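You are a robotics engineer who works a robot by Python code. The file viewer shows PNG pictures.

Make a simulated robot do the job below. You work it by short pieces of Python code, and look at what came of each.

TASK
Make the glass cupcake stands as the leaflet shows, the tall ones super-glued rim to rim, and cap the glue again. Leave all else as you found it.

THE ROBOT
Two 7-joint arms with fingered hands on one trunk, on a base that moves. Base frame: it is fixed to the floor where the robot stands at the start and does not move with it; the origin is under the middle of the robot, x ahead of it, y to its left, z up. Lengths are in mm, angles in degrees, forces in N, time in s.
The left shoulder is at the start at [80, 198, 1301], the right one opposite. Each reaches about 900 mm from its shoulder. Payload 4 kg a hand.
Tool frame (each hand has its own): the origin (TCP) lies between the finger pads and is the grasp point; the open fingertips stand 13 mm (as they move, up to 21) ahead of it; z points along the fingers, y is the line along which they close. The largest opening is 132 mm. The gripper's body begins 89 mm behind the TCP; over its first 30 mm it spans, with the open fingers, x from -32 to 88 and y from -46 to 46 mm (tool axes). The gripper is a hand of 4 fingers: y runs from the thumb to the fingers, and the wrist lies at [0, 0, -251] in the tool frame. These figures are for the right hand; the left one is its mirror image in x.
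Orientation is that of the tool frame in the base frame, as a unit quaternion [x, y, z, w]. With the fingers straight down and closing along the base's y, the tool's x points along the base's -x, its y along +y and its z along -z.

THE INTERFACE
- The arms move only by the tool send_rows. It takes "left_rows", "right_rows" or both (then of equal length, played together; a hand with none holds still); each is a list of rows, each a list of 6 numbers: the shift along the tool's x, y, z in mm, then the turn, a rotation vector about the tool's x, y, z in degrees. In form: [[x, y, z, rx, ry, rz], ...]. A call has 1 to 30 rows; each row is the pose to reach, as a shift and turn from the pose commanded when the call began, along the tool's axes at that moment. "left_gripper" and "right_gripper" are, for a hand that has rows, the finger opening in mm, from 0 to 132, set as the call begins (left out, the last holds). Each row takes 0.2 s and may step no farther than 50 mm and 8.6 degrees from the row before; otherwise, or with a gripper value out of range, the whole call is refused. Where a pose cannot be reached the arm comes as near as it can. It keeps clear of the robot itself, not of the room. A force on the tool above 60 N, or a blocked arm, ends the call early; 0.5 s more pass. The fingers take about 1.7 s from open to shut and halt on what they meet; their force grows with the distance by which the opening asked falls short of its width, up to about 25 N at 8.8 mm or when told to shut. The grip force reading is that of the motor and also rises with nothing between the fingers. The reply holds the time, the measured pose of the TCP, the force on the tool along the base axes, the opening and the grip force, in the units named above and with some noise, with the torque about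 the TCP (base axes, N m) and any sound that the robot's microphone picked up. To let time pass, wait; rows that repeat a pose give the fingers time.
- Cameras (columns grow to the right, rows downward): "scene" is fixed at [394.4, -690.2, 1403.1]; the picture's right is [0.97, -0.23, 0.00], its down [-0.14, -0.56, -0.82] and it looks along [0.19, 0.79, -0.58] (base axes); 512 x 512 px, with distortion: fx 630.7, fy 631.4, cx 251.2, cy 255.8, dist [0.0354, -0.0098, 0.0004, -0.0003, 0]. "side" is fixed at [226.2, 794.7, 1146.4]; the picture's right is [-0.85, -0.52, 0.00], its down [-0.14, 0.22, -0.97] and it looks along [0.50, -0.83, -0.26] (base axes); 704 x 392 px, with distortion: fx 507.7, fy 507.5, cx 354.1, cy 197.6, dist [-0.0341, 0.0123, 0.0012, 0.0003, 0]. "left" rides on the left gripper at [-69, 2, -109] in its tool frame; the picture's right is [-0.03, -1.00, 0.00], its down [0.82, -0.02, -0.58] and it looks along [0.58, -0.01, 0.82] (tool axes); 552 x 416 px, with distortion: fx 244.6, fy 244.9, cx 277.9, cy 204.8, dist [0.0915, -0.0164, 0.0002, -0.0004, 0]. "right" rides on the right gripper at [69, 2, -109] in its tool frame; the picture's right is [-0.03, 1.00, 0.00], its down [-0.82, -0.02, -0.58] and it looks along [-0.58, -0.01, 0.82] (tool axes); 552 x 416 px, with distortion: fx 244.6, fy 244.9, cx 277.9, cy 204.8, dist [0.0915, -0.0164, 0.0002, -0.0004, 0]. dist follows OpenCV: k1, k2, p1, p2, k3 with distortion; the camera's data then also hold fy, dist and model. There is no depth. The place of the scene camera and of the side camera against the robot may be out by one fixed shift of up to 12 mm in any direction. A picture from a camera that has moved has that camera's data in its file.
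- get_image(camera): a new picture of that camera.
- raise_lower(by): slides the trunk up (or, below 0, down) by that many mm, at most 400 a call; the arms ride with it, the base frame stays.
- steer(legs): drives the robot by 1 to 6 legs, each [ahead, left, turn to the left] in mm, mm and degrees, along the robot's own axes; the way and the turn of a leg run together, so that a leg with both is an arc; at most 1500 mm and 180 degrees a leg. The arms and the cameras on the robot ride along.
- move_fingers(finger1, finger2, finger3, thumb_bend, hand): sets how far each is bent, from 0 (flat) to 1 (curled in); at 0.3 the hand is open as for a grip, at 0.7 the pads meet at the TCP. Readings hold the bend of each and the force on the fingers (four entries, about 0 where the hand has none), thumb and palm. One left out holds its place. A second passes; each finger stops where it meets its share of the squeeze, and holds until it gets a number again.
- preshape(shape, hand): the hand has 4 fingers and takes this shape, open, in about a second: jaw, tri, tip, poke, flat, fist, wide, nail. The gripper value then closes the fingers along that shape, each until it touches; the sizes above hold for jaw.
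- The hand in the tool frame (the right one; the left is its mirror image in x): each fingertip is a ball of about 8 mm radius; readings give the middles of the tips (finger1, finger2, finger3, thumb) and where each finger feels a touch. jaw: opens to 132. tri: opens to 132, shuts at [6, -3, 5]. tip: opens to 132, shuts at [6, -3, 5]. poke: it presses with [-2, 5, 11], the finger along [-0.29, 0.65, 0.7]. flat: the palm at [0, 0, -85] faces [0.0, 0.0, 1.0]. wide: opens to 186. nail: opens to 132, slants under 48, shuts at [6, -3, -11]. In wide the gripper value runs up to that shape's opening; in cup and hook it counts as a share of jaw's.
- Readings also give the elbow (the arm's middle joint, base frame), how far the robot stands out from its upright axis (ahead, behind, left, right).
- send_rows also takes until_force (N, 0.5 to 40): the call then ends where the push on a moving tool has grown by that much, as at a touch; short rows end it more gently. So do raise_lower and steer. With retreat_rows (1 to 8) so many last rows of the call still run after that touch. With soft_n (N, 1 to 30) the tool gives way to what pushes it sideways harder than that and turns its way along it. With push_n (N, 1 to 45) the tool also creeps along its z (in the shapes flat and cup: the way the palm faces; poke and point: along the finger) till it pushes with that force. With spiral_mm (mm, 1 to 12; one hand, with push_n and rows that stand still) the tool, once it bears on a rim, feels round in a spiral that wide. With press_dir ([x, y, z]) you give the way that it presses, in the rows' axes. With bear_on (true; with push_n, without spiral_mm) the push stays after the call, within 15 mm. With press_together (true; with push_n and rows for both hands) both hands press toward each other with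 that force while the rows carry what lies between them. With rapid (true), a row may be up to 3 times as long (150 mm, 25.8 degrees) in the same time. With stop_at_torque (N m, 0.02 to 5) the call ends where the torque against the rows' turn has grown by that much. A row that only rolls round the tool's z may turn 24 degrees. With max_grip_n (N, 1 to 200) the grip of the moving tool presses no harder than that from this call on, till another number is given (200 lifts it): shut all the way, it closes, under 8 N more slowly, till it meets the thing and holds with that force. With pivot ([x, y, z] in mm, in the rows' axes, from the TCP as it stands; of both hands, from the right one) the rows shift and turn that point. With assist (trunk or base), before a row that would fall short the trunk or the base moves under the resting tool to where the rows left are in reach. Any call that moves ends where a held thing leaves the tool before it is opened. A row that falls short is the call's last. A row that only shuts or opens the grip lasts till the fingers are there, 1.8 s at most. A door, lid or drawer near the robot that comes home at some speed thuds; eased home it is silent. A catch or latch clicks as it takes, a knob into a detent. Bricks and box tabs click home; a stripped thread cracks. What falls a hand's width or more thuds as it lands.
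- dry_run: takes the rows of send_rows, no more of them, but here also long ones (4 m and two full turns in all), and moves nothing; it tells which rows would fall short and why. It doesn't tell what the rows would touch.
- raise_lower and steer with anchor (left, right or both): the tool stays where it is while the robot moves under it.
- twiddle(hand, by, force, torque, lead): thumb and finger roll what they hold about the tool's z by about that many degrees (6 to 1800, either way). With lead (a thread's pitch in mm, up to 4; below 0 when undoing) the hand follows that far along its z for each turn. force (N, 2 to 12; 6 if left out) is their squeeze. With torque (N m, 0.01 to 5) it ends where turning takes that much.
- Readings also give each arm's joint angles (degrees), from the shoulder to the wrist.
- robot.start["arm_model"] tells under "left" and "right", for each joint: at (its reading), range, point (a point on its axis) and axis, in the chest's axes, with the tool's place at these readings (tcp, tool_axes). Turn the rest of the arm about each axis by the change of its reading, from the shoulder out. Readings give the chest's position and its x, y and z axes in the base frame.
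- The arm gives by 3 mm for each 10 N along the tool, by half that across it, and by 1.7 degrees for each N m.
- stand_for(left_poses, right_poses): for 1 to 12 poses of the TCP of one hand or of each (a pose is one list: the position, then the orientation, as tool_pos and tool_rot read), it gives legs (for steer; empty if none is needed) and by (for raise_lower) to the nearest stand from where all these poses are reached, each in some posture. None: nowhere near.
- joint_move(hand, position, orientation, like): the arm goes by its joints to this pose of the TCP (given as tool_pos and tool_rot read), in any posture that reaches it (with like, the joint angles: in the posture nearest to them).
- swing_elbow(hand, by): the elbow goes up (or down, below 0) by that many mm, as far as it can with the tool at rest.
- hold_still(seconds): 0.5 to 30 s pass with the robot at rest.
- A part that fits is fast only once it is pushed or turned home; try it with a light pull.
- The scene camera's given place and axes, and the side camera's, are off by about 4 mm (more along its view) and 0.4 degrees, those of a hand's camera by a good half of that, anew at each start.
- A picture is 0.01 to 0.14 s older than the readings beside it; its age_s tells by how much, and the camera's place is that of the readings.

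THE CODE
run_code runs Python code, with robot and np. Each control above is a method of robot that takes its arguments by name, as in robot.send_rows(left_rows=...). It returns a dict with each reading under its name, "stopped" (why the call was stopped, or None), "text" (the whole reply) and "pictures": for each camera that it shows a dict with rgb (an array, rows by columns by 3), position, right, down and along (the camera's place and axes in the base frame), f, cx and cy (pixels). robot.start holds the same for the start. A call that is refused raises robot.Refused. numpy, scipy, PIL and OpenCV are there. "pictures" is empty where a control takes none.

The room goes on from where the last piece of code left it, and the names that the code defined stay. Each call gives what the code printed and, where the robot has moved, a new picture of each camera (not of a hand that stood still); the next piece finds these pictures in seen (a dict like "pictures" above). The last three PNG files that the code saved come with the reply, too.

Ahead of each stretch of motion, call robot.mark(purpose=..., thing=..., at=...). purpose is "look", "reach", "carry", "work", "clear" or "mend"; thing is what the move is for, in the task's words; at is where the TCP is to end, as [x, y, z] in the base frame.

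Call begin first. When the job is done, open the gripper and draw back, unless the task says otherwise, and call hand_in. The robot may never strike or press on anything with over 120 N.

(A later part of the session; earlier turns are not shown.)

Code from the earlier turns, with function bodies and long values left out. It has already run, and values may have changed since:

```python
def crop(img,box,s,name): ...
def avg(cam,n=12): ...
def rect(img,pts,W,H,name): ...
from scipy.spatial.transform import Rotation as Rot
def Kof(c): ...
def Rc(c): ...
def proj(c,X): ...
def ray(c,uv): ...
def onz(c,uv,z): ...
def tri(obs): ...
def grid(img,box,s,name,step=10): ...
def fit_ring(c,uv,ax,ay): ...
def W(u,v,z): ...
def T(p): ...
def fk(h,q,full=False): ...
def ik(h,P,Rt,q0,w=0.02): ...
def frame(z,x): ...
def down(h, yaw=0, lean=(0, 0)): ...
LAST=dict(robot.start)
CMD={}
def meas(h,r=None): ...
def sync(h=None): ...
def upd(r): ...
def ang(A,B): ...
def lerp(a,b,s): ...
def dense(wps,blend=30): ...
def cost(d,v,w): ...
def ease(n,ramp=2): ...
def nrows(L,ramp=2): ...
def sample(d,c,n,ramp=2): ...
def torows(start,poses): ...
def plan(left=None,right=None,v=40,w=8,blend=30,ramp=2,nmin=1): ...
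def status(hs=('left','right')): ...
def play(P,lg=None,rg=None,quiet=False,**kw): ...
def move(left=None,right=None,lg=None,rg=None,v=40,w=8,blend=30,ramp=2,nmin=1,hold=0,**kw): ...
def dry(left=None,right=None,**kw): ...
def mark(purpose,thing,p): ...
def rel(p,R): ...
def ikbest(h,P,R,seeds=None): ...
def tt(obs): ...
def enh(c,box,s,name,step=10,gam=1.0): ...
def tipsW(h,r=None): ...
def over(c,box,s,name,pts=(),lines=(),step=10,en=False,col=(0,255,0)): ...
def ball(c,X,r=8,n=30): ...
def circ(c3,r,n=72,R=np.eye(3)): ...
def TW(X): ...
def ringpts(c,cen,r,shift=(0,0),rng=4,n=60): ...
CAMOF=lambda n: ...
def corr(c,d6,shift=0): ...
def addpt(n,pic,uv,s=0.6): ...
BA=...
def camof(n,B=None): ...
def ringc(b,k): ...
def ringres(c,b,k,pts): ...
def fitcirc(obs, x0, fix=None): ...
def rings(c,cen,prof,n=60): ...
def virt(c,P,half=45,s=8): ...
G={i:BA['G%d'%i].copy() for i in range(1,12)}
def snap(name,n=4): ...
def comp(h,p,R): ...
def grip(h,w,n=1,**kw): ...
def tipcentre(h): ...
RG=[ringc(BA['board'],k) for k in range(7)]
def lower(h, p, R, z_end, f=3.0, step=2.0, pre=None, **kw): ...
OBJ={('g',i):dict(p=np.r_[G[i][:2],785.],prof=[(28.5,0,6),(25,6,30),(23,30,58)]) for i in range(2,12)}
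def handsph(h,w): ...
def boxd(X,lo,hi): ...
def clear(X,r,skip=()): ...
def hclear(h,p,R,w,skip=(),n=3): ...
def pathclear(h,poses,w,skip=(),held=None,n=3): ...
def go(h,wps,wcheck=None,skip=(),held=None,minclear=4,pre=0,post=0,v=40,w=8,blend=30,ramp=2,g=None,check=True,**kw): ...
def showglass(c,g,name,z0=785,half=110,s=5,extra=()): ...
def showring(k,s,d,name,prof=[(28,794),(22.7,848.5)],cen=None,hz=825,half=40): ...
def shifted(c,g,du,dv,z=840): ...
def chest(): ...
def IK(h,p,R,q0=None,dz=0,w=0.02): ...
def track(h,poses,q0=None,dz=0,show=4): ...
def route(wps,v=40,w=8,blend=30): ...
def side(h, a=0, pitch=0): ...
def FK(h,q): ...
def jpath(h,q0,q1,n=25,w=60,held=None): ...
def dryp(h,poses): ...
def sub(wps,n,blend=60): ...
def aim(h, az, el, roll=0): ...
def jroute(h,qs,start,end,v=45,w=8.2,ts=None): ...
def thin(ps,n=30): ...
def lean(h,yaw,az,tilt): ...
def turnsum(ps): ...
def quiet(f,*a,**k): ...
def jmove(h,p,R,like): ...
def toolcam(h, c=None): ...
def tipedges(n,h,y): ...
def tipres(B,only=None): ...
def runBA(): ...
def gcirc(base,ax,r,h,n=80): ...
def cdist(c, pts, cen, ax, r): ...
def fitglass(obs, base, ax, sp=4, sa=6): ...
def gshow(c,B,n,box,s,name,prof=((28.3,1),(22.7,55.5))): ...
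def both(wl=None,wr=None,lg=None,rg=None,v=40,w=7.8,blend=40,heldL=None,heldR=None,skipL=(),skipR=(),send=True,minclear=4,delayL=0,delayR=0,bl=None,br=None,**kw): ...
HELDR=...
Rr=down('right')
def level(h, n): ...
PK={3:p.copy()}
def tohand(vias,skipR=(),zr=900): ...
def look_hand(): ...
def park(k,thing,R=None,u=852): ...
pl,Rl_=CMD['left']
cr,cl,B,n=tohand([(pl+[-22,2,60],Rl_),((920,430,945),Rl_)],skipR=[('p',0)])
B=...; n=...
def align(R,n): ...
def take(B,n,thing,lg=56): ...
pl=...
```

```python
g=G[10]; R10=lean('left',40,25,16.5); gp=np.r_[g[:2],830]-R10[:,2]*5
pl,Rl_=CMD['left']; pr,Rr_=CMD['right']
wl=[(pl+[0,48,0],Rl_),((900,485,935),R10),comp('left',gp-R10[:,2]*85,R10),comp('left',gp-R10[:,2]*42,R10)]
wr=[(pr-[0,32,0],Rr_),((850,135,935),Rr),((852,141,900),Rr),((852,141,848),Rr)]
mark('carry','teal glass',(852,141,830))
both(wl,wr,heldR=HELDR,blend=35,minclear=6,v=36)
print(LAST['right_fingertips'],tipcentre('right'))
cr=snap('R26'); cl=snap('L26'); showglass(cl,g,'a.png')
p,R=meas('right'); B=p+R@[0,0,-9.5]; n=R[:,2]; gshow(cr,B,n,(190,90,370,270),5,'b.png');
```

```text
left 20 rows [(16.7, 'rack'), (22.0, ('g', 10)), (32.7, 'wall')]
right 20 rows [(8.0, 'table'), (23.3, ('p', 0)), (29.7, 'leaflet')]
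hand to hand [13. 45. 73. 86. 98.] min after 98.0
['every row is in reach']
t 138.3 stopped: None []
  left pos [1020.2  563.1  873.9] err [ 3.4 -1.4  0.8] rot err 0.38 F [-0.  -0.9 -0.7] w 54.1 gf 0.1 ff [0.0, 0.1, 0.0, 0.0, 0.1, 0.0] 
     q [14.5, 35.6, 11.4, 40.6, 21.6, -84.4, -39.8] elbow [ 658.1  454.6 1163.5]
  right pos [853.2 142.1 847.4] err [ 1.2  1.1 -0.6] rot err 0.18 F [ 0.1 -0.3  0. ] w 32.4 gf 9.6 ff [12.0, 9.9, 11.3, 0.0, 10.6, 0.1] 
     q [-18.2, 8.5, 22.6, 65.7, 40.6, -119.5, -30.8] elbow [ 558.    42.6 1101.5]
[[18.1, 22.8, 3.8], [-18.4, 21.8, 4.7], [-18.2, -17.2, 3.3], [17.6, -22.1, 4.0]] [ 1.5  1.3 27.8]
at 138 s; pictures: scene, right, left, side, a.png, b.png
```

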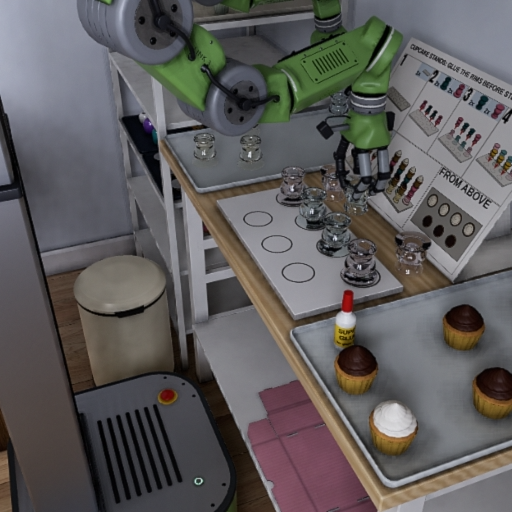

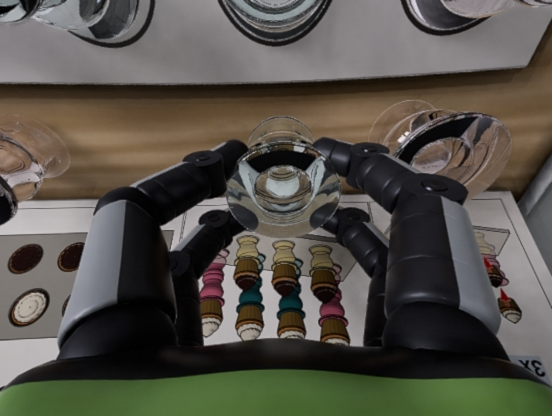

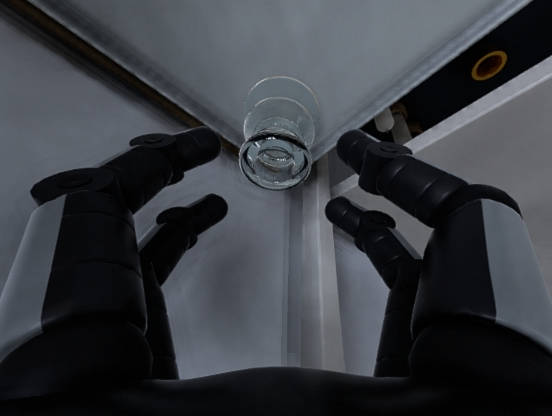

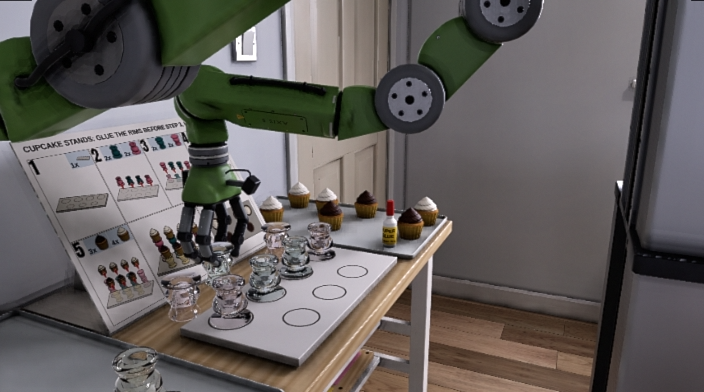

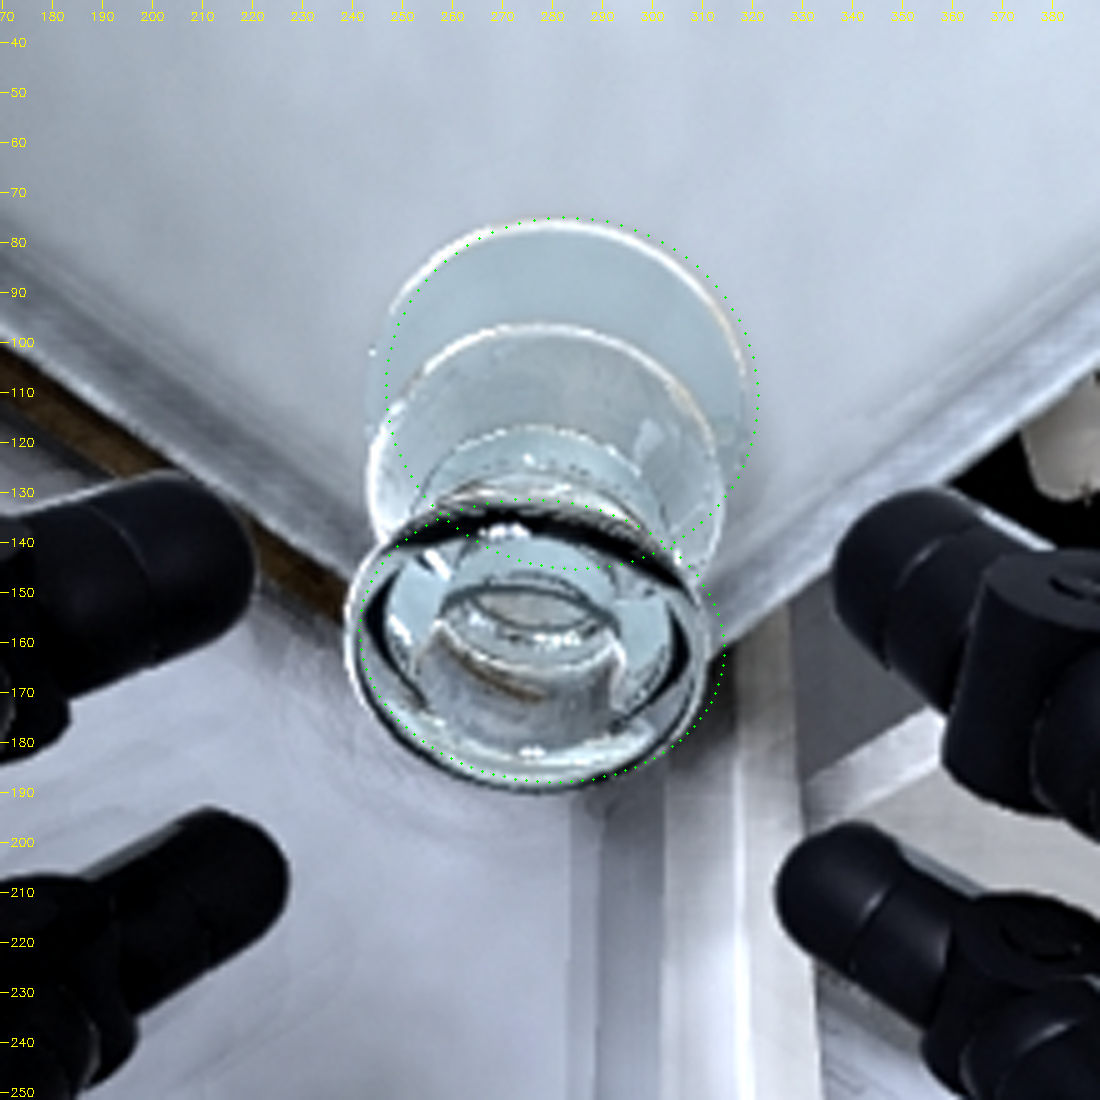

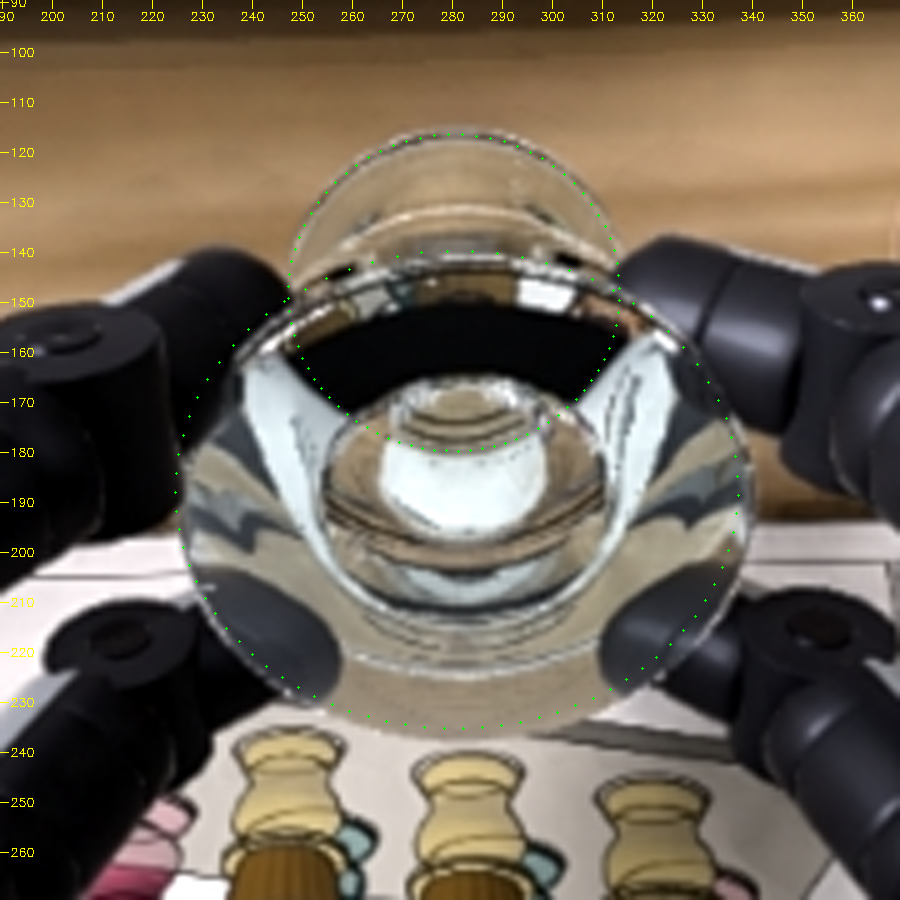

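```python
def park(k,thing,R=None,u=852):
    r=lower('right',(u,RG[k][1],836),Rr if R is None else R,825,f=2.5)
    assert r['stopped'] and 'force' in r['stopped']
    p,R=meas('right'); PK[k]=p.copy()
    mark('clear',thing,(p[0],p[1],900))
    grip('right',61)
    OBJ[('p',k)]=dict(p=np.r_[p[:2],783.5],prof=[(25,0,50),(28.5,50,58)])
    return snap('Rpk%d'%k)
cr=park(1,'teal glass'); over(cr,(160,80,450,270),4,'b.png',en=True)
g=shifted(cl,G[10],-2.8,1.3); print(g)
mark('reach','teal glass',(g[0],g[1],835))
go('left',[comp('left',np.r_[g[:2],829.7]-R10[:,2]*5,R10)],skip=[('g',10)],v=16)
grip('left',8,n=2,max_grip_n=14); print(LAST['left_touch'],tipcentre('left'))
cl=snap('L27'); over(cl,(190,70,370,250),5,'a.png',en=True)
```

```text
t 140.5 stopped: stopped in row 8 (right hand): the force on the tool changed by as much as was asked; the commanded pose now lies on the row's line, as far along as the tool got []
  right pos [852.2 140.1 829.9] err [0. 0. 0.] rot err 0.00 F [ 0.4 -0.1 -0.6] w 32.3 gf 10.8 ff [13.3, 10.9, 12.8, 0.0, 11.0, 0.0] 
     q [-18.2, 9.3, 20.4, 64.3, 38.2, -115.3, -33.2] elbow [ 557.    41.6 1096.8]
t 141.9 stopped: None []
  right pos [850.9 141.5 828.6] err [-1.2  1.4 -1.3] rot err 0.16 F [ 1.2 -0.3 -0.1] w 61.2 gf 0.0 ff [0.0, 0.0, 0.0, 0.0, 0.0, 0.1] 
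     q [-18.2, 9.3, 20.4, 64.3, 38.2, -115.2, -33.2] elbow [ 557.    41.6 1096.8]
   tips [[18.3, 38.3, 4.8], [-18.5, 37.3, 5.2], [-18.4, -39.1, 4.7], [18.1, -38.9, 4.9]]
[1035.3  569.1  840. ]
5 rows; clearance [(19.2, 'wall'), (21.1, 'rack'), (26.6, 'table')] | every row is in reach
t 143.4 stopped: None []
  left pos [1035.7  568.8  834.3] err [ 5.3 -1.   1. ] rot err 0.65 F [-0.1  0.1 -0.4] w 54.1 gf 0.0 ff [0.0, 0.0, 0.1, 0.1, 0.0, 0.0] 
     q [14.6, 55.8, -6.5, 21.1, 13.9, -63.2, -46.2] elbow [ 703.2  468.3 1216.6]
t 144.7 stopped: None []
  left pos [1033.5  567.6  834.4] err [ 3.1 -2.3  1.1] rot err 0.69 F [-0.6 -0.4  1.9] w 26.5 gf 9.9 ff [9.2, 6.1, 7.2, 0.1, 10.2, 0.0] 
     q [14.6, 56.6, -7.1, 20.5, 13.9, -63.0, -46.3] elbow [ 704.1  470.  1218.4]
   tips [[-18.4, 18.4, 4.1], [17.5, 16.4, 3.0], [18.3, -14.9, 3.5], [-19.1, -20.2, 4.9]]
[[-14.3, 16.3, 11.6], [14.4, 17.2, -3.1], [13.9, -14.5, 4.9], [-14.9, -19.0, 9.1]] [-2.2 -0.6 25.5]
at 145 s; pictures: scene, right, left, side, b.png, a.png
```

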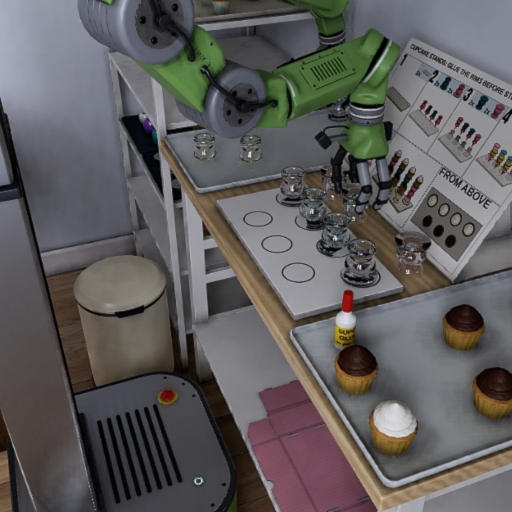

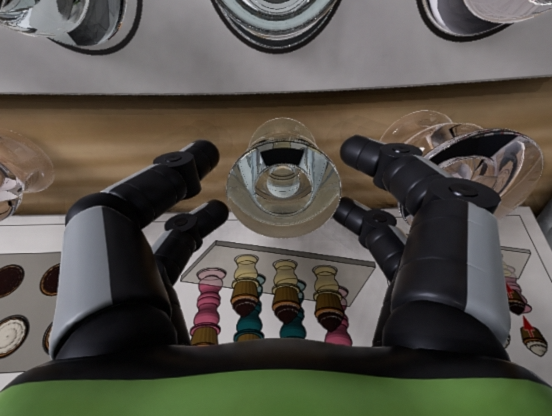

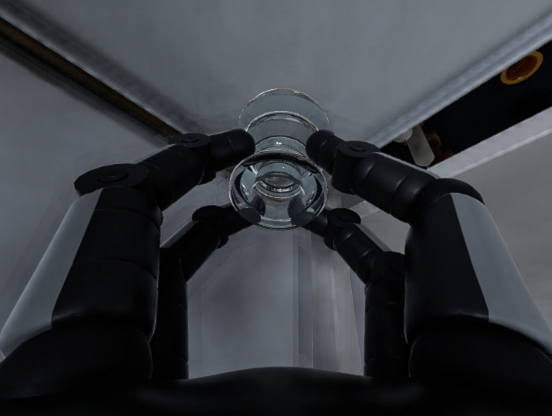

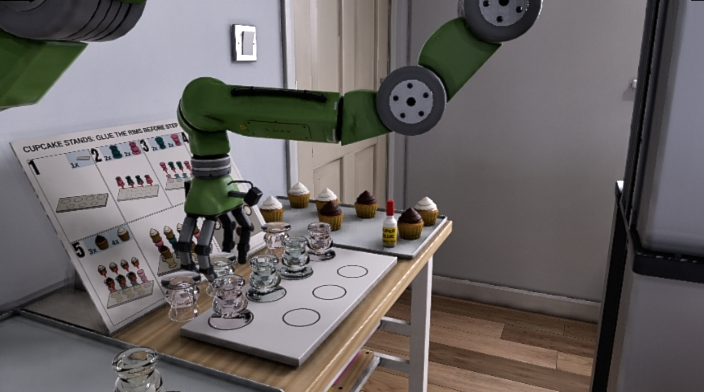

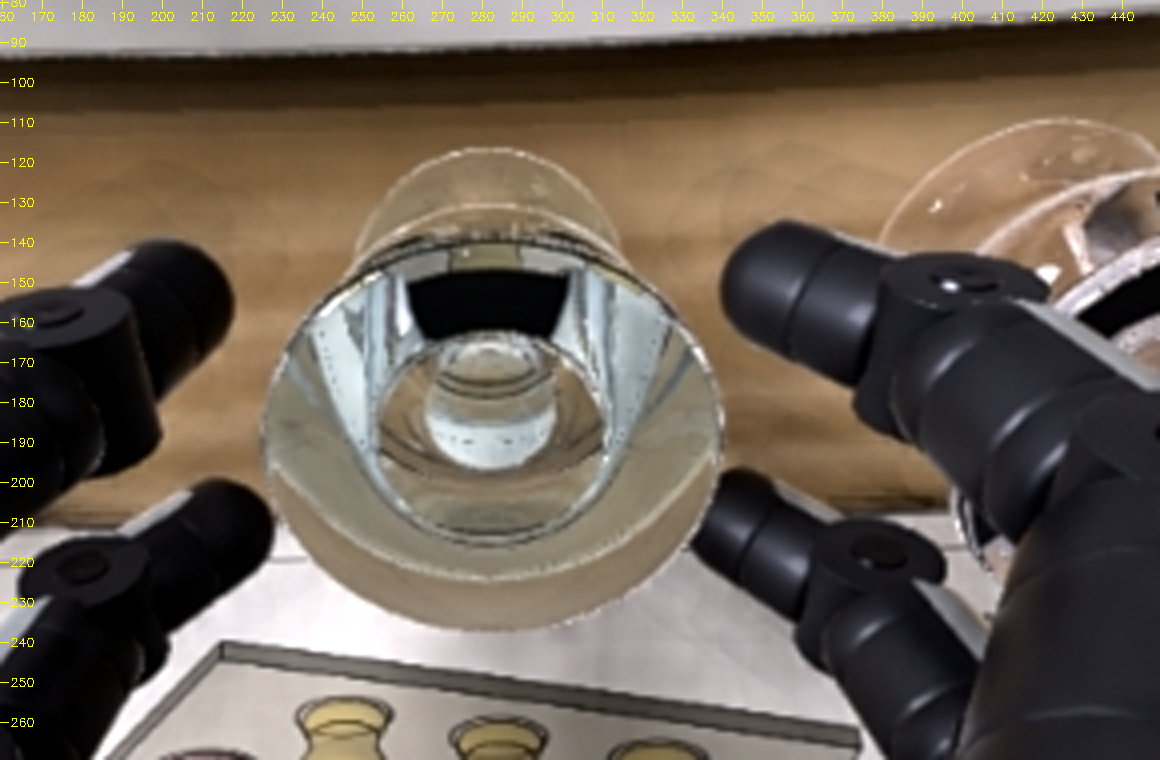

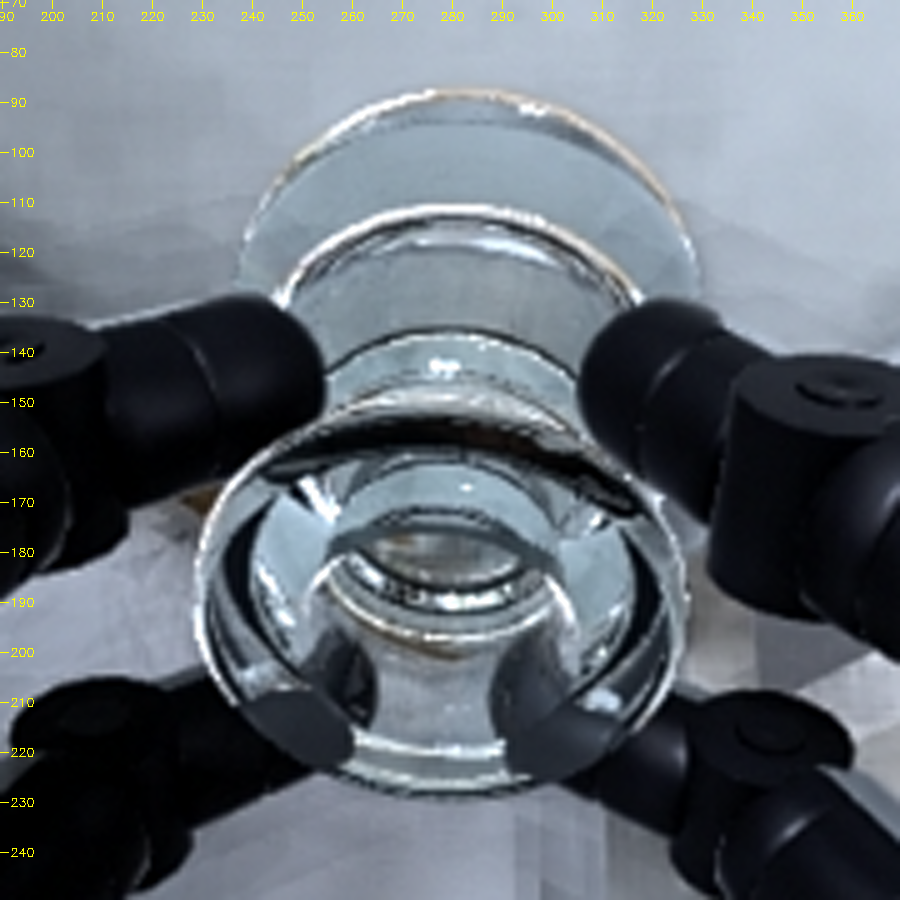

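```python
del OBJ[('g',10)]
pl,Rl_=CMD['left']
mark('carry','teal glass',(742,225,1000))
cr,cl,B,n=tohand([(pl+[-25,-14,62],Rl_),((900,460,950),Rl_)],skipR=[('p',1)])
```

```text
left 21 rows [(27.3, 'rack'), (30.5, 'wall'), (93.9, ('g', 8))]
right 21 rows [(10.1, ('p', 0)), (38.8, 'table'), (40.7, 'leaflet')]
hand to hand [277. 270. 258. 255. 238.] min after 29.0
['every row is in reach']
t 150.1 stopped: None []
  left pos [ 741.   228.9 1000.1] err [2.2 1.6 1.2] rot err 0.59 F [-0.2 -0.1 -2.1] w 25.4 gf 13.9 ff [11.9, 10.8, 12.8, 0.0, 12.8, 0.0] 
     q [15.0, -20.7, 42.3, 58.2, 135.8, -132.3, -52.0] elbow [ 456.   399.9 1091. ]
  right pos [ 742.2  137.  1001. ] err [-1.5  0.1 -0.1] rot err 0.52 F [-0.2 -0.6 -0.2] w 61.0 gf 0.0 ff [0.1, 0.0, 0.0, 0.0, 0.1, 0.1] 
     q [19.9, -17.9, 37.4, 61.4, 140.7, -139.6, -46.2] elbow [ 458.7  -16.5 1085.6]
[-1.3 -0.5 24. ] [[-17.5, 17.6, 4.0], [18.5, 12.5, 2.7], [18.3, -14.9, 3.5], [-18.6, -16.9, 2.9]]
[740.7 178.9 999.9]
at 150 s; pictures: scene, right, left, side, a.png
```

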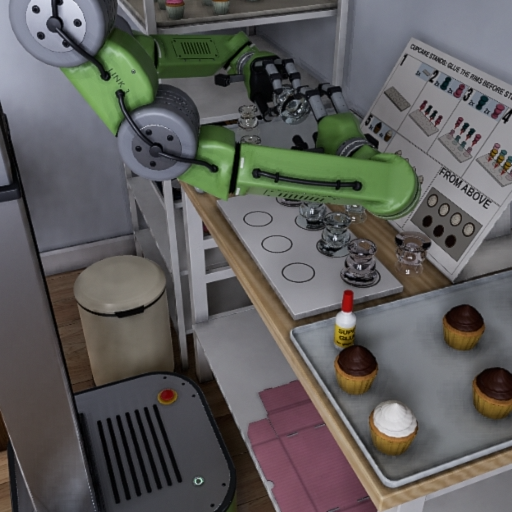

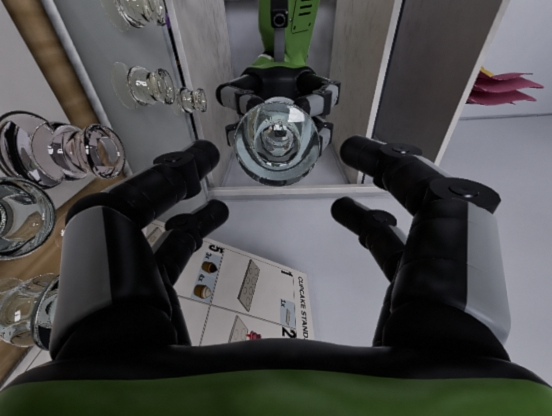

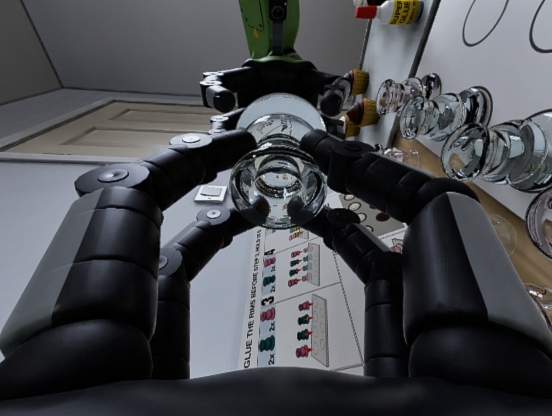

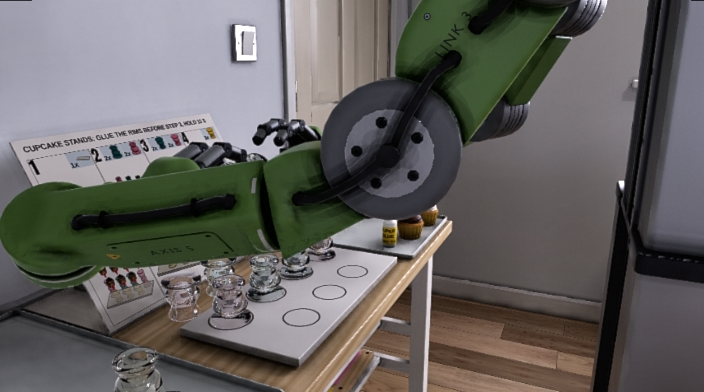

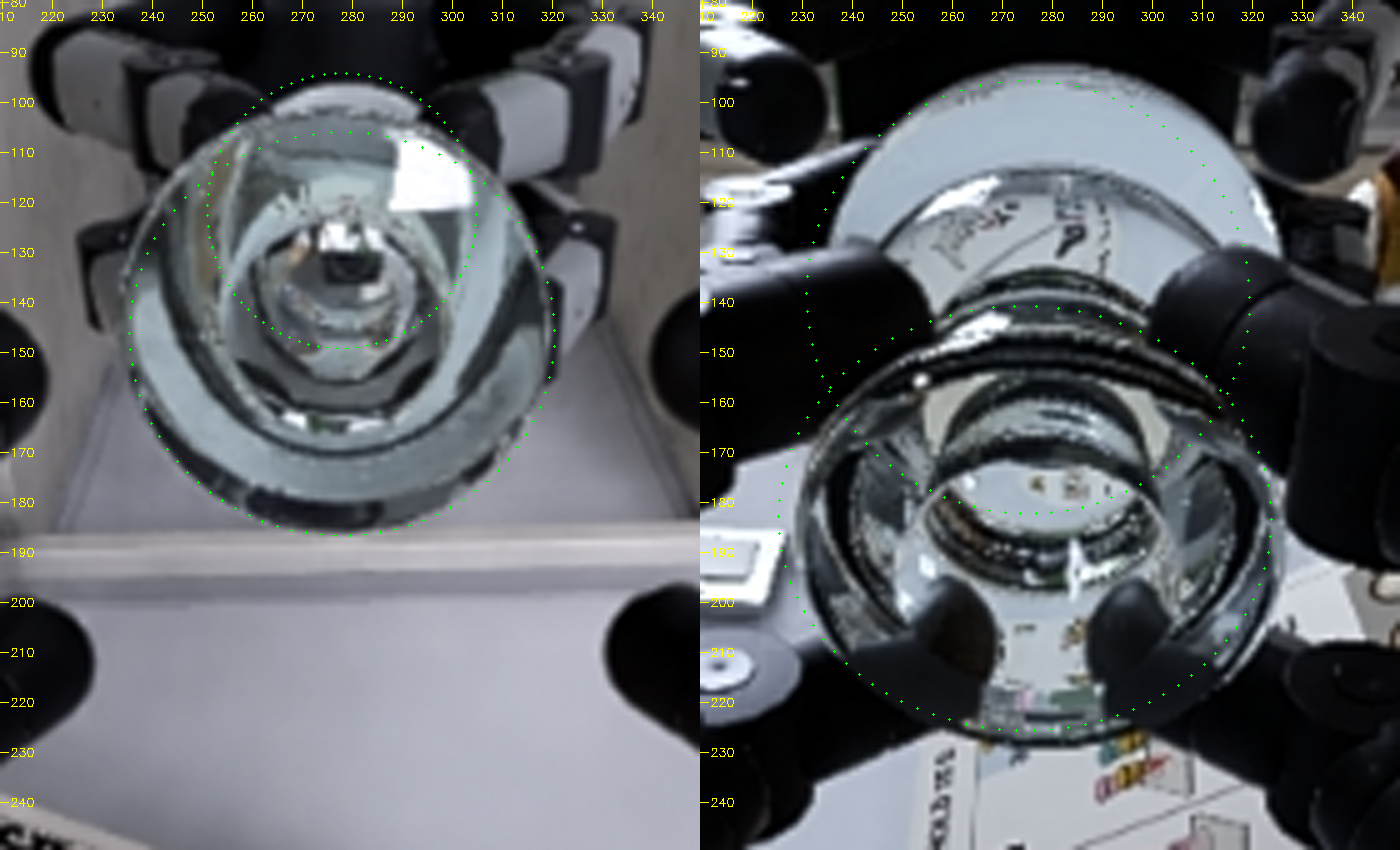

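```python
B,n=fitglass([(cr,28.3,1,[(233.5,143),(321,143),(278,102),(277,185.7),(246,173.5),(308,173.5)])],B,align(np.eye(3)[:,[0,2,1]]*[1,-1,1],np.array([0.06,1,0.04])/np.linalg.norm([0.06,1,0.04]))[:,2],sa=1.5)
print(B,np.degrees(n))
def take(B,n,thing,lg=56):
    tgt=B+n*8; RH=align(side('right'),n)
    mark('reach',thing,tgt)
    go('right',[comp('right',tgt,RH)],v=20,quiet=True,g=72)
    grip('right',4,n=3,max_grip_n=14); print(LAST['right_touch'],tipcentre('right'))
    ff=LAST['right_finger forces']; assert min(ff[0],ff[1],ff[2],ff[4])>0.6 and 26<tipcentre('right')[2]<33
    mark('clear',thing,(742,270,1000))
    grip('left',lg); status(('right',)); print(LAST['right_fingertips'],LAST['right_touch'],tipcentre('right'))
take(B,n,'teal glass',56)
RU=frame([0,-1,0],[0,0,1])
def glueR(pitch=15,az=-90):
    z=np.array([np.cos(np.radians(az))*np.cos(np.radians(pitch)),np.sin(np.radians(az))*np.cos(np.radians(pitch)),-np.sin(np.radians(pitch))]); return frame(z,[0,0,-1])
pl,Rl_=CMD['left']
for uc,vc,zc in [(660,-20,925),(670,20,925),(660,60,925)]:
    wp=[CMD['left'],(pl+[0,48,0],Rl_),((uc,vc+120,zc+15),RU),((uc,vc,zc),RU),((uc+30,vc+20,zc+50),side('left')),((760,-38,925),glueR()),((760,232,925),glueR())]
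    ps=route(wp); print(uc,vc,len(ps),pathclear('left',ps,40)); track('left',ps,show=7); print(dryp('left',thin(ps))[:250])
```

```text
fit shift [-2.9 -1.7 -1.1  0.4  0.5] rms 0.59
[738.2 177.1 999.1] [ 2.9 57.2  1.9]
5 rows; clearance [(76.4, ('g', 1)), (81.8, ('glue', 0)), (82.0, ('g', 6))] | every row is in reach
t 153.4 stopped: None []
  right pos [739.8 186.4 998.4] err [-0.2  1.4 -1.1] rot err 0.13 F [0.7 6.2 0.2] w 37.1 gf 13.8 ff [7.5, 7.1, 7.4, 0.0, 8.3, 0.0] 
     q [11.8, -21.2, 35.5, 65.6, 132.8, -123.0, -57.4] elbow [ 437.8   -6.  1081. ]
   tips [[17.5, 24.3, 3.5], [-18.4, 21.8, 4.1], [-18.1, -20.9, 4.3], [18.5, -25.9, 3.6]]
[[16.3, 25.6, -2.9], [-16.2, 22.9, -3.9], [-16.0, -22.2, -4.2], [15.5, -24.6, -2.9]] [ 2.3 -0.4 29.6]
t 155.6 stopped: None []
  left pos [ 741.5  227.4 1001.6] err [2.7 0.1 2.7] rot err 0.61 F [ 0.  -0.4  0.5] w 56.8 gf 0.0 ff [0.1, 0.0, 0.0, 0.0, 0.1, 0.0] 
     q [14.6, -20.8, 42.2, 58.4, 135.5, -131.7, -52.4] elbow [ 454.2  402.  1089.4]
   tips [[-17.3, 36.6, 5.0], [17.6, 35.5, 5.2], [17.8, -35.2, 4.6], [-17.9, -35.6, 5.1]]
t 155.6 stopped: None []
  right pos [740.  185.2 998.2] err [-0.1  0.2 -1.3] rot err 0.40 F [0.3 0.1 0.7] w 35.6 gf 9.8 ff [7.8, 8.6, 7.9, 0.0, 8.6, 0.0] 
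     q [12.1, -21.2, 35.5, 65.6, 132.9, -123.3, -57.3] elbow [ 441.9   -5.8 1081. ]
[[17.9, 23.1, 4.0], [-17.6, 20.0, 4.4], [-17.9, -18.5, 4.0], [19.7, -25.4, 4.0]] [[16.2, 23.7, -1.9], [-15.8, 22.1, -2.3], [-15.7, -19.8, -2.3], [15.4, -25.0, -5.3]] [ 3.5 -0.8 28.7]
660 -20 46 [(41.9, ('g', 8)), (41.9, 'table'), (43.3, ('g', 6))]
left max err [7.4 2.1] max step [ 8.6 15.6 29.  15.9  4.4 10.7 12.2]
     [  17.   -20.8   42.6   57.9  137.  -135.4  -50.4]
     [   7.7  -24.7   32.5   68.2  129.1 -120.4 -111.8]
     [ -32.6    0.5  -12.1   87.2  116.3  -69.5 -172. ]
     [ -30.3    0.2  -10.8   89.7  115.9  -71.3 -114. ]
     [-29.5   2.1  -8.7  89.8 107.  -67.8 -45.5]
     [-29.1  11.4  -7.7  79.7  96.6 -70.5  15.4]
     [  13.2    5.1   -6.2   85.8  118.5 -127.    36.2]
left hand would fall short: row 10, 12, 13, 14, 15, 16, 17, 18, 19, 20, 21, 22, 23, 24, 25, 26, 27, 28 (row 10: joint 7 at its end (1 is at the shoulder); short by 24.0 mm and 1.0 degrees; another posture of the arm reaches the last pose; with assist
670 20 46 [(41.9, 'table'), (42.1, ('g', 8)), (43.3, ('g', 6))]
left max err [1.1 0.3] max step [ 8.8 16.3 30.3 16.6  4.5 11.2 11.9]
     [  17.   -20.8   42.6   57.9  137.  -135.4  -50.4]
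     [  11.9  -23.    32.5   66.5  131.9 -126.8 -108. ]
     [ -25.3   -1.5  -11.    85.9  119.6  -78.1 -172. ]
     [ -22.4   -2.4   -8.5   90.   117.5  -80.9 -109.9]
     [-24.7  -0.4  -5.9  89.4 108.5 -73.5 -43.8]
     [-28.8   9.7  -4.3  78.   96.8 -70.8  15.3]
     [  13.2    3.1   -2.2   83.6  118.4 -126.9   36. ]
left hand would fall short: row 19, 20, 21, 22, 23, 24, 25, 26 (row 19: the arm would meet the other arm; short by 3.0 mm and 3.0 degrees; another posture of the arm reaches the last pose; with assist the robot looks for a place from which the rows a
660 60 46 [(32.7, ('g', 2)), (41.9, 'table'), (43.3, ('g', 6))]
left max err [0. 0.] max step [ 9.2  3.9  2.1  3.7  4.6 12.6 11.8]
     [  17.   -20.8   42.6   57.9  137.  -135.4  -50.4]
     [  16.4  -23.2   33.1   66.   135.6 -134.2 -103.4]
     [ -18.1  -21.2   22.1   69.   121.7  -87.1 -171.5]
     [ -15.2  -25.1   31.4   67.9  120.8  -90.2 -110.9]
     [-20.7 -24.8  41.   60.  112.8 -78.4 -49.8]
     [-28.6 -11.   46.   39.  101.6 -69.    3.9]
     [  13.2  -20.3   55.4   37.3  113.  -121.1   20.9]
left hand would fall short: row 21, 22, 23, 24, 25, 26 (row 21: the arm would meet the other arm; short by 5.0 mm and 3.0 degrees; another posture of the arm reaches the last pose; with assist the robot looks for a place from which the rows are in re
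at 156 s; pictures: scene, right, left, side
```

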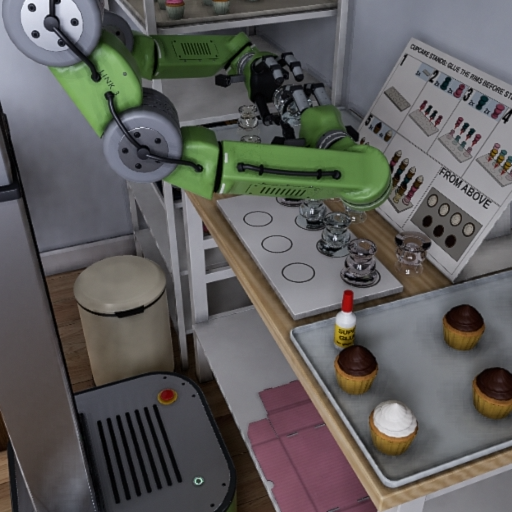

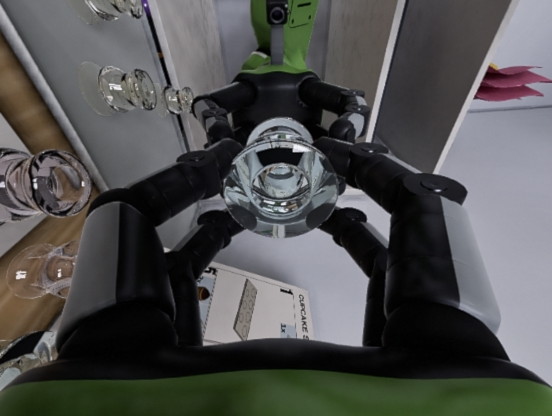

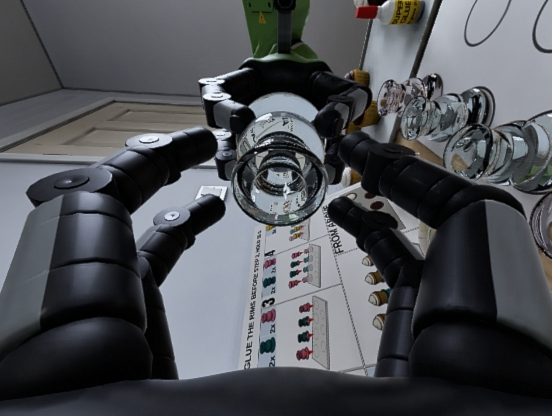

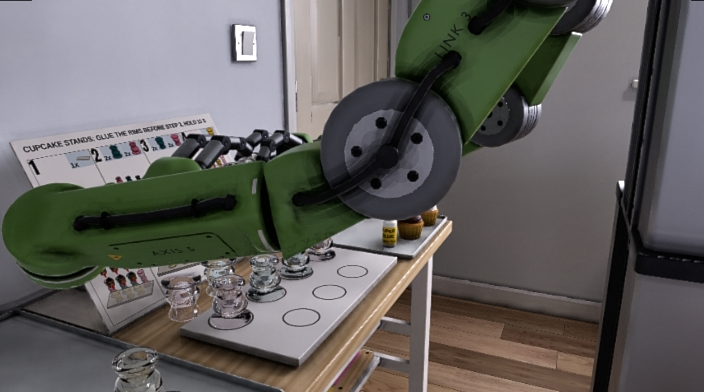

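```python
pl,Rl_=CMD['left']; pr,Rr_=CMD['right']
UC=np.array([672,100,932.])
wl=[(pl+[0,42,0],Rl_),(UC+[0,95,0],RU)]
wr=[(pr-[0,32,0],Rr_),((850,55,935),Rr),((852,52,900),Rr),((852,52,848),Rr)]
ps=route([CMD['left']]+wl+[(UC,RU)]); track('left',ps,show=3); print(dryp('left',thin(ps))[:200])
mark('carry','teal glass',(852,52,830))
both(wl,wr,heldR=HELDR,blend=35,minclear=6,v=36)
print(LAST['right_fingertips'],tipcentre('right'))
cr=snap('R29'); cl=snap('L29')
p,R=meas('right'); B=p+R@[0,0,-9.5]; n=R[:,2]; gshow(cr,B,n,(190,90,370,270),5,'b.png');
```

```text
left max err [0. 0.] max step [ 9.   1.1  1.9  1.9  4.  12.4 12.4]
     [  17.   -20.8   42.6   57.8  137.1 -135.4  -50.3]
     [  16.8  -21.2   32.    64.3  135.7 -134.9 -105.4]
     [  -9.8  -21.3   22.2   69.9  122.7  -97.2 -169.9]
every row is in reach
left 17 rows [(23.0, ('g', 2)), (38.2, ('g', 4)), (48.3, 'table')]
right 17 rows [(8.0, 'table'), (21.4, ('p', 1)), (22.2, ('p', 3))]
hand to hand [13. 44. 58. 61. 66.] min after 66.0
['every row is in reach']
t 159.4 stopped: None []
  left pos [675.1 194.2 933.4] err [ 3.1 -0.8  1.4] rot err 0.70 F [-0.3 -0.1  0. ] w 56.9 gf 0.1 ff [0.0, 0.1, 0.0, 0.0, 0.0, 0.0] 
     q [11.5, -20.7, 22.4, 69.1, 131.6, -127.0, -154.5] elbow [ 403.7  388.1 1065.7]
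  right pos [849.8  52.8 848.4] err [-2.2  0.8  0.4] rot err 0.51 F [0.6 0.6 0.2] w 35.0 gf 9.9 ff [9.6, 10.4, 8.7, 0.0, 9.3, 0.0] 
     q [-7.0, 1.6, 28.2, 67.8, 41.3, -120.3, -41.2] elbow [ 543.9   13.9 1094. ]
[[18.1, 21.4, 4.0], [-17.6, 20.0, 4.4], [-17.9, -18.5, 4.0], [19.1, -23.9, 3.7]] [ 2.4 -0.7 27.9]
at 159 s; pictures: scene, right, left, side, b.png
```

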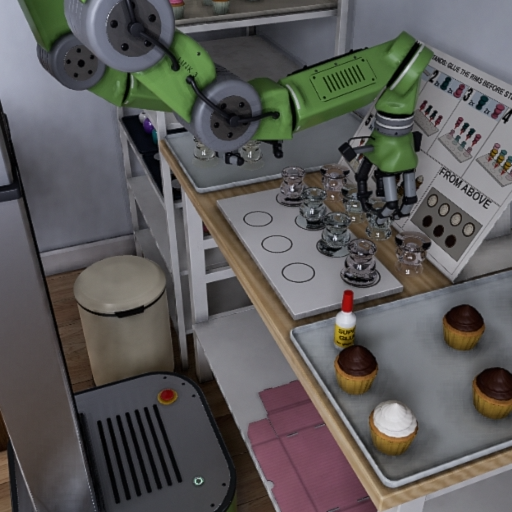

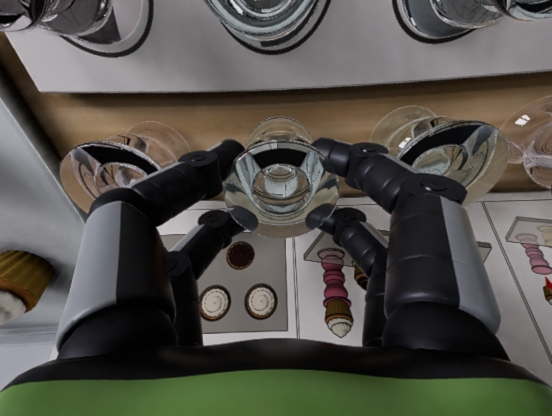

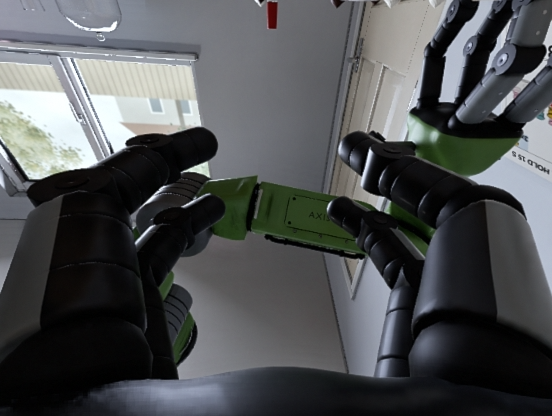

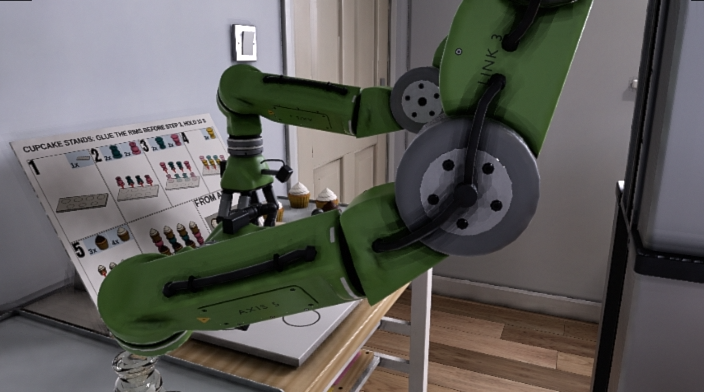

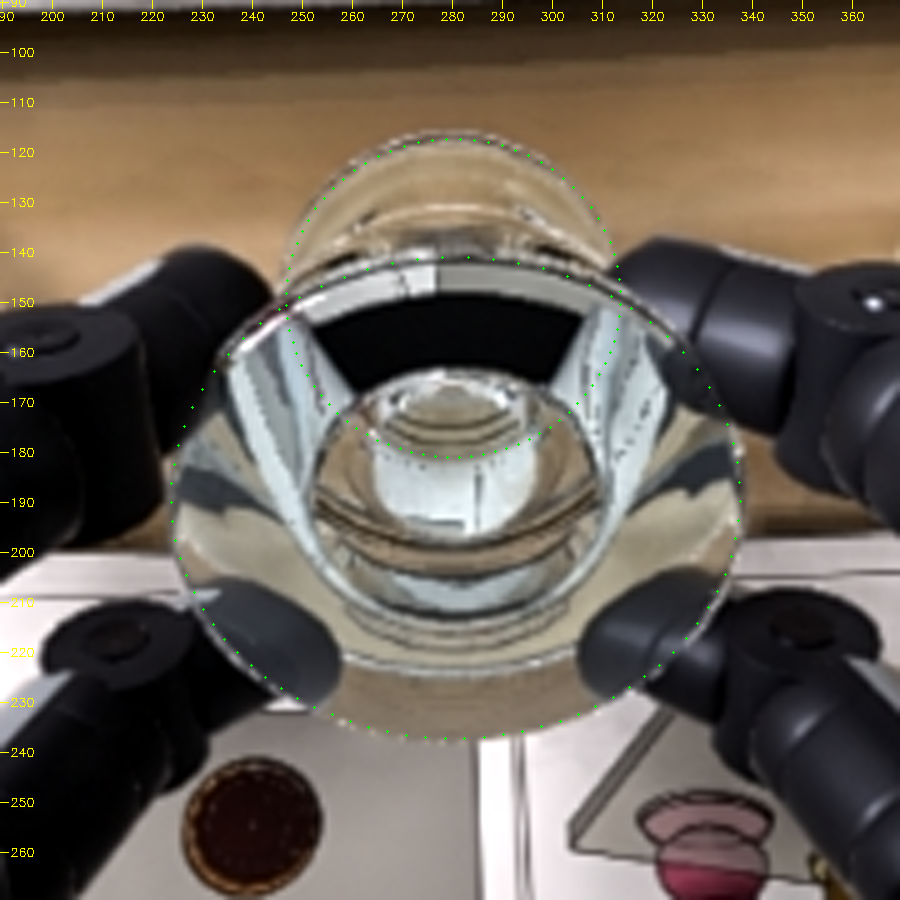

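```python
cr=park(2,'teal glass'); over(cr,(160,80,450,270),4,'b.png',en=True)
GL=BA['glue'].copy(); print(GL)
pr,Rr_=CMD['right']
mark('reach','glue',(GL[0]+6,GL[1]+3,870))
go('right',[((pr[0],pr[1],915),Rr_),((GL[0]+6,GL[1]+3,935),Rr),((GL[0]+6,GL[1]+3,922),Rr)],skip=[('p',2)],v=40)
r=upd(robot.preshape(shape='tip',hand='right')); status(('right',)); print(LAST['right_fingertips'],LAST['right_bend'])
cr=snap('R30',6); over(cr,(200,60,360,230),6,'a.png',en=True,pts=proj(cr,TW([[*GL[:2],z] for z in (879,847,785)])))
```

```text
t 161.5 stopped: stopped in row 8 (right hand): the force on the tool changed by as much as was asked; the commanded pose now lies on the row's line, as far along as the tool got []
  right pos [852.7  52.8 829.5] err [0. 0. 0.] rot err 0.00 F [ 0.1 -0.   0.9] w 35.3 gf 11.4 ff [12.1, 12.1, 10.6, 0.0, 11.2, 0.0] 
     q [-6.8, 3.8, 25.2, 65.3, 38.8, -115.7, -44.5] elbow [ 546.2   12.2 1094.7]
t 162.9 stopped: None []
  right pos [852.6  52.  829.5] err [-0.1 -0.8  0. ] rot err 0.00 F [-0.3  0.1  0.3] w 61.5 gf 0.0 ff [0.1, 0.0, 0.0, 0.0, 0.0, 0.0] 
     q [-6.7, 3.9, 25.2, 65.2, 38.8, -115.7, -44.7] elbow [ 546.2   12.2 1094.7]
   tips [[17.9, 38.9, 5.1], [-18.8, 39.1, 4.9], [-18.7, -38.2, 5.5], [19.1, -38.8, 5.0]]
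[ 665.  -165.5  879.3]
12 rows; clearance [(9.3, ('p', 1)), (11.2, ('p', 3)), (38.6, ('glue', 0))] | every row is in reach
t 165.8 stopped: None []
  right pos [ 669.7 -162.   922.2] err [-1.3  0.5  0.2] rot err 0.50 F [-0.6 -0.5  0.3] w 61.3 gf 0.1 ff [0.1, 0.0, 0.0, 0.0, 0.1, 0.0] 
     q [33.0, -29.1, 43.8, 98.1, 59.5, -147.7, -62.7] elbow [ 418.1   -0.3 1089.2]
t 166.7 stopped: None []
  right pos [ 669.9 -162.   922.5] err [-1.1  0.5  0.5] rot err 0.50 F [-0.2  1.1  0.1] w 124.7 gf 0.0 ff [0.0, 0.1, 0.1, 0.0, 0.0, 0.0] 
     q [32.9, -29.1, 43.8, 98.0, 59.5, -147.7, -62.6] elbow [ 421.5    0.4 1089. ]
[[17.6, 72.7, 6.2], [-18.3, 72.5, 6.0], [-18.3, -73.3, 5.8], [19.2, -72.4, 5.9]] [0.31, 0.31, 0.31, 0.33]
at 167 s; pictures: scene, right, side, b.png, a.png
```

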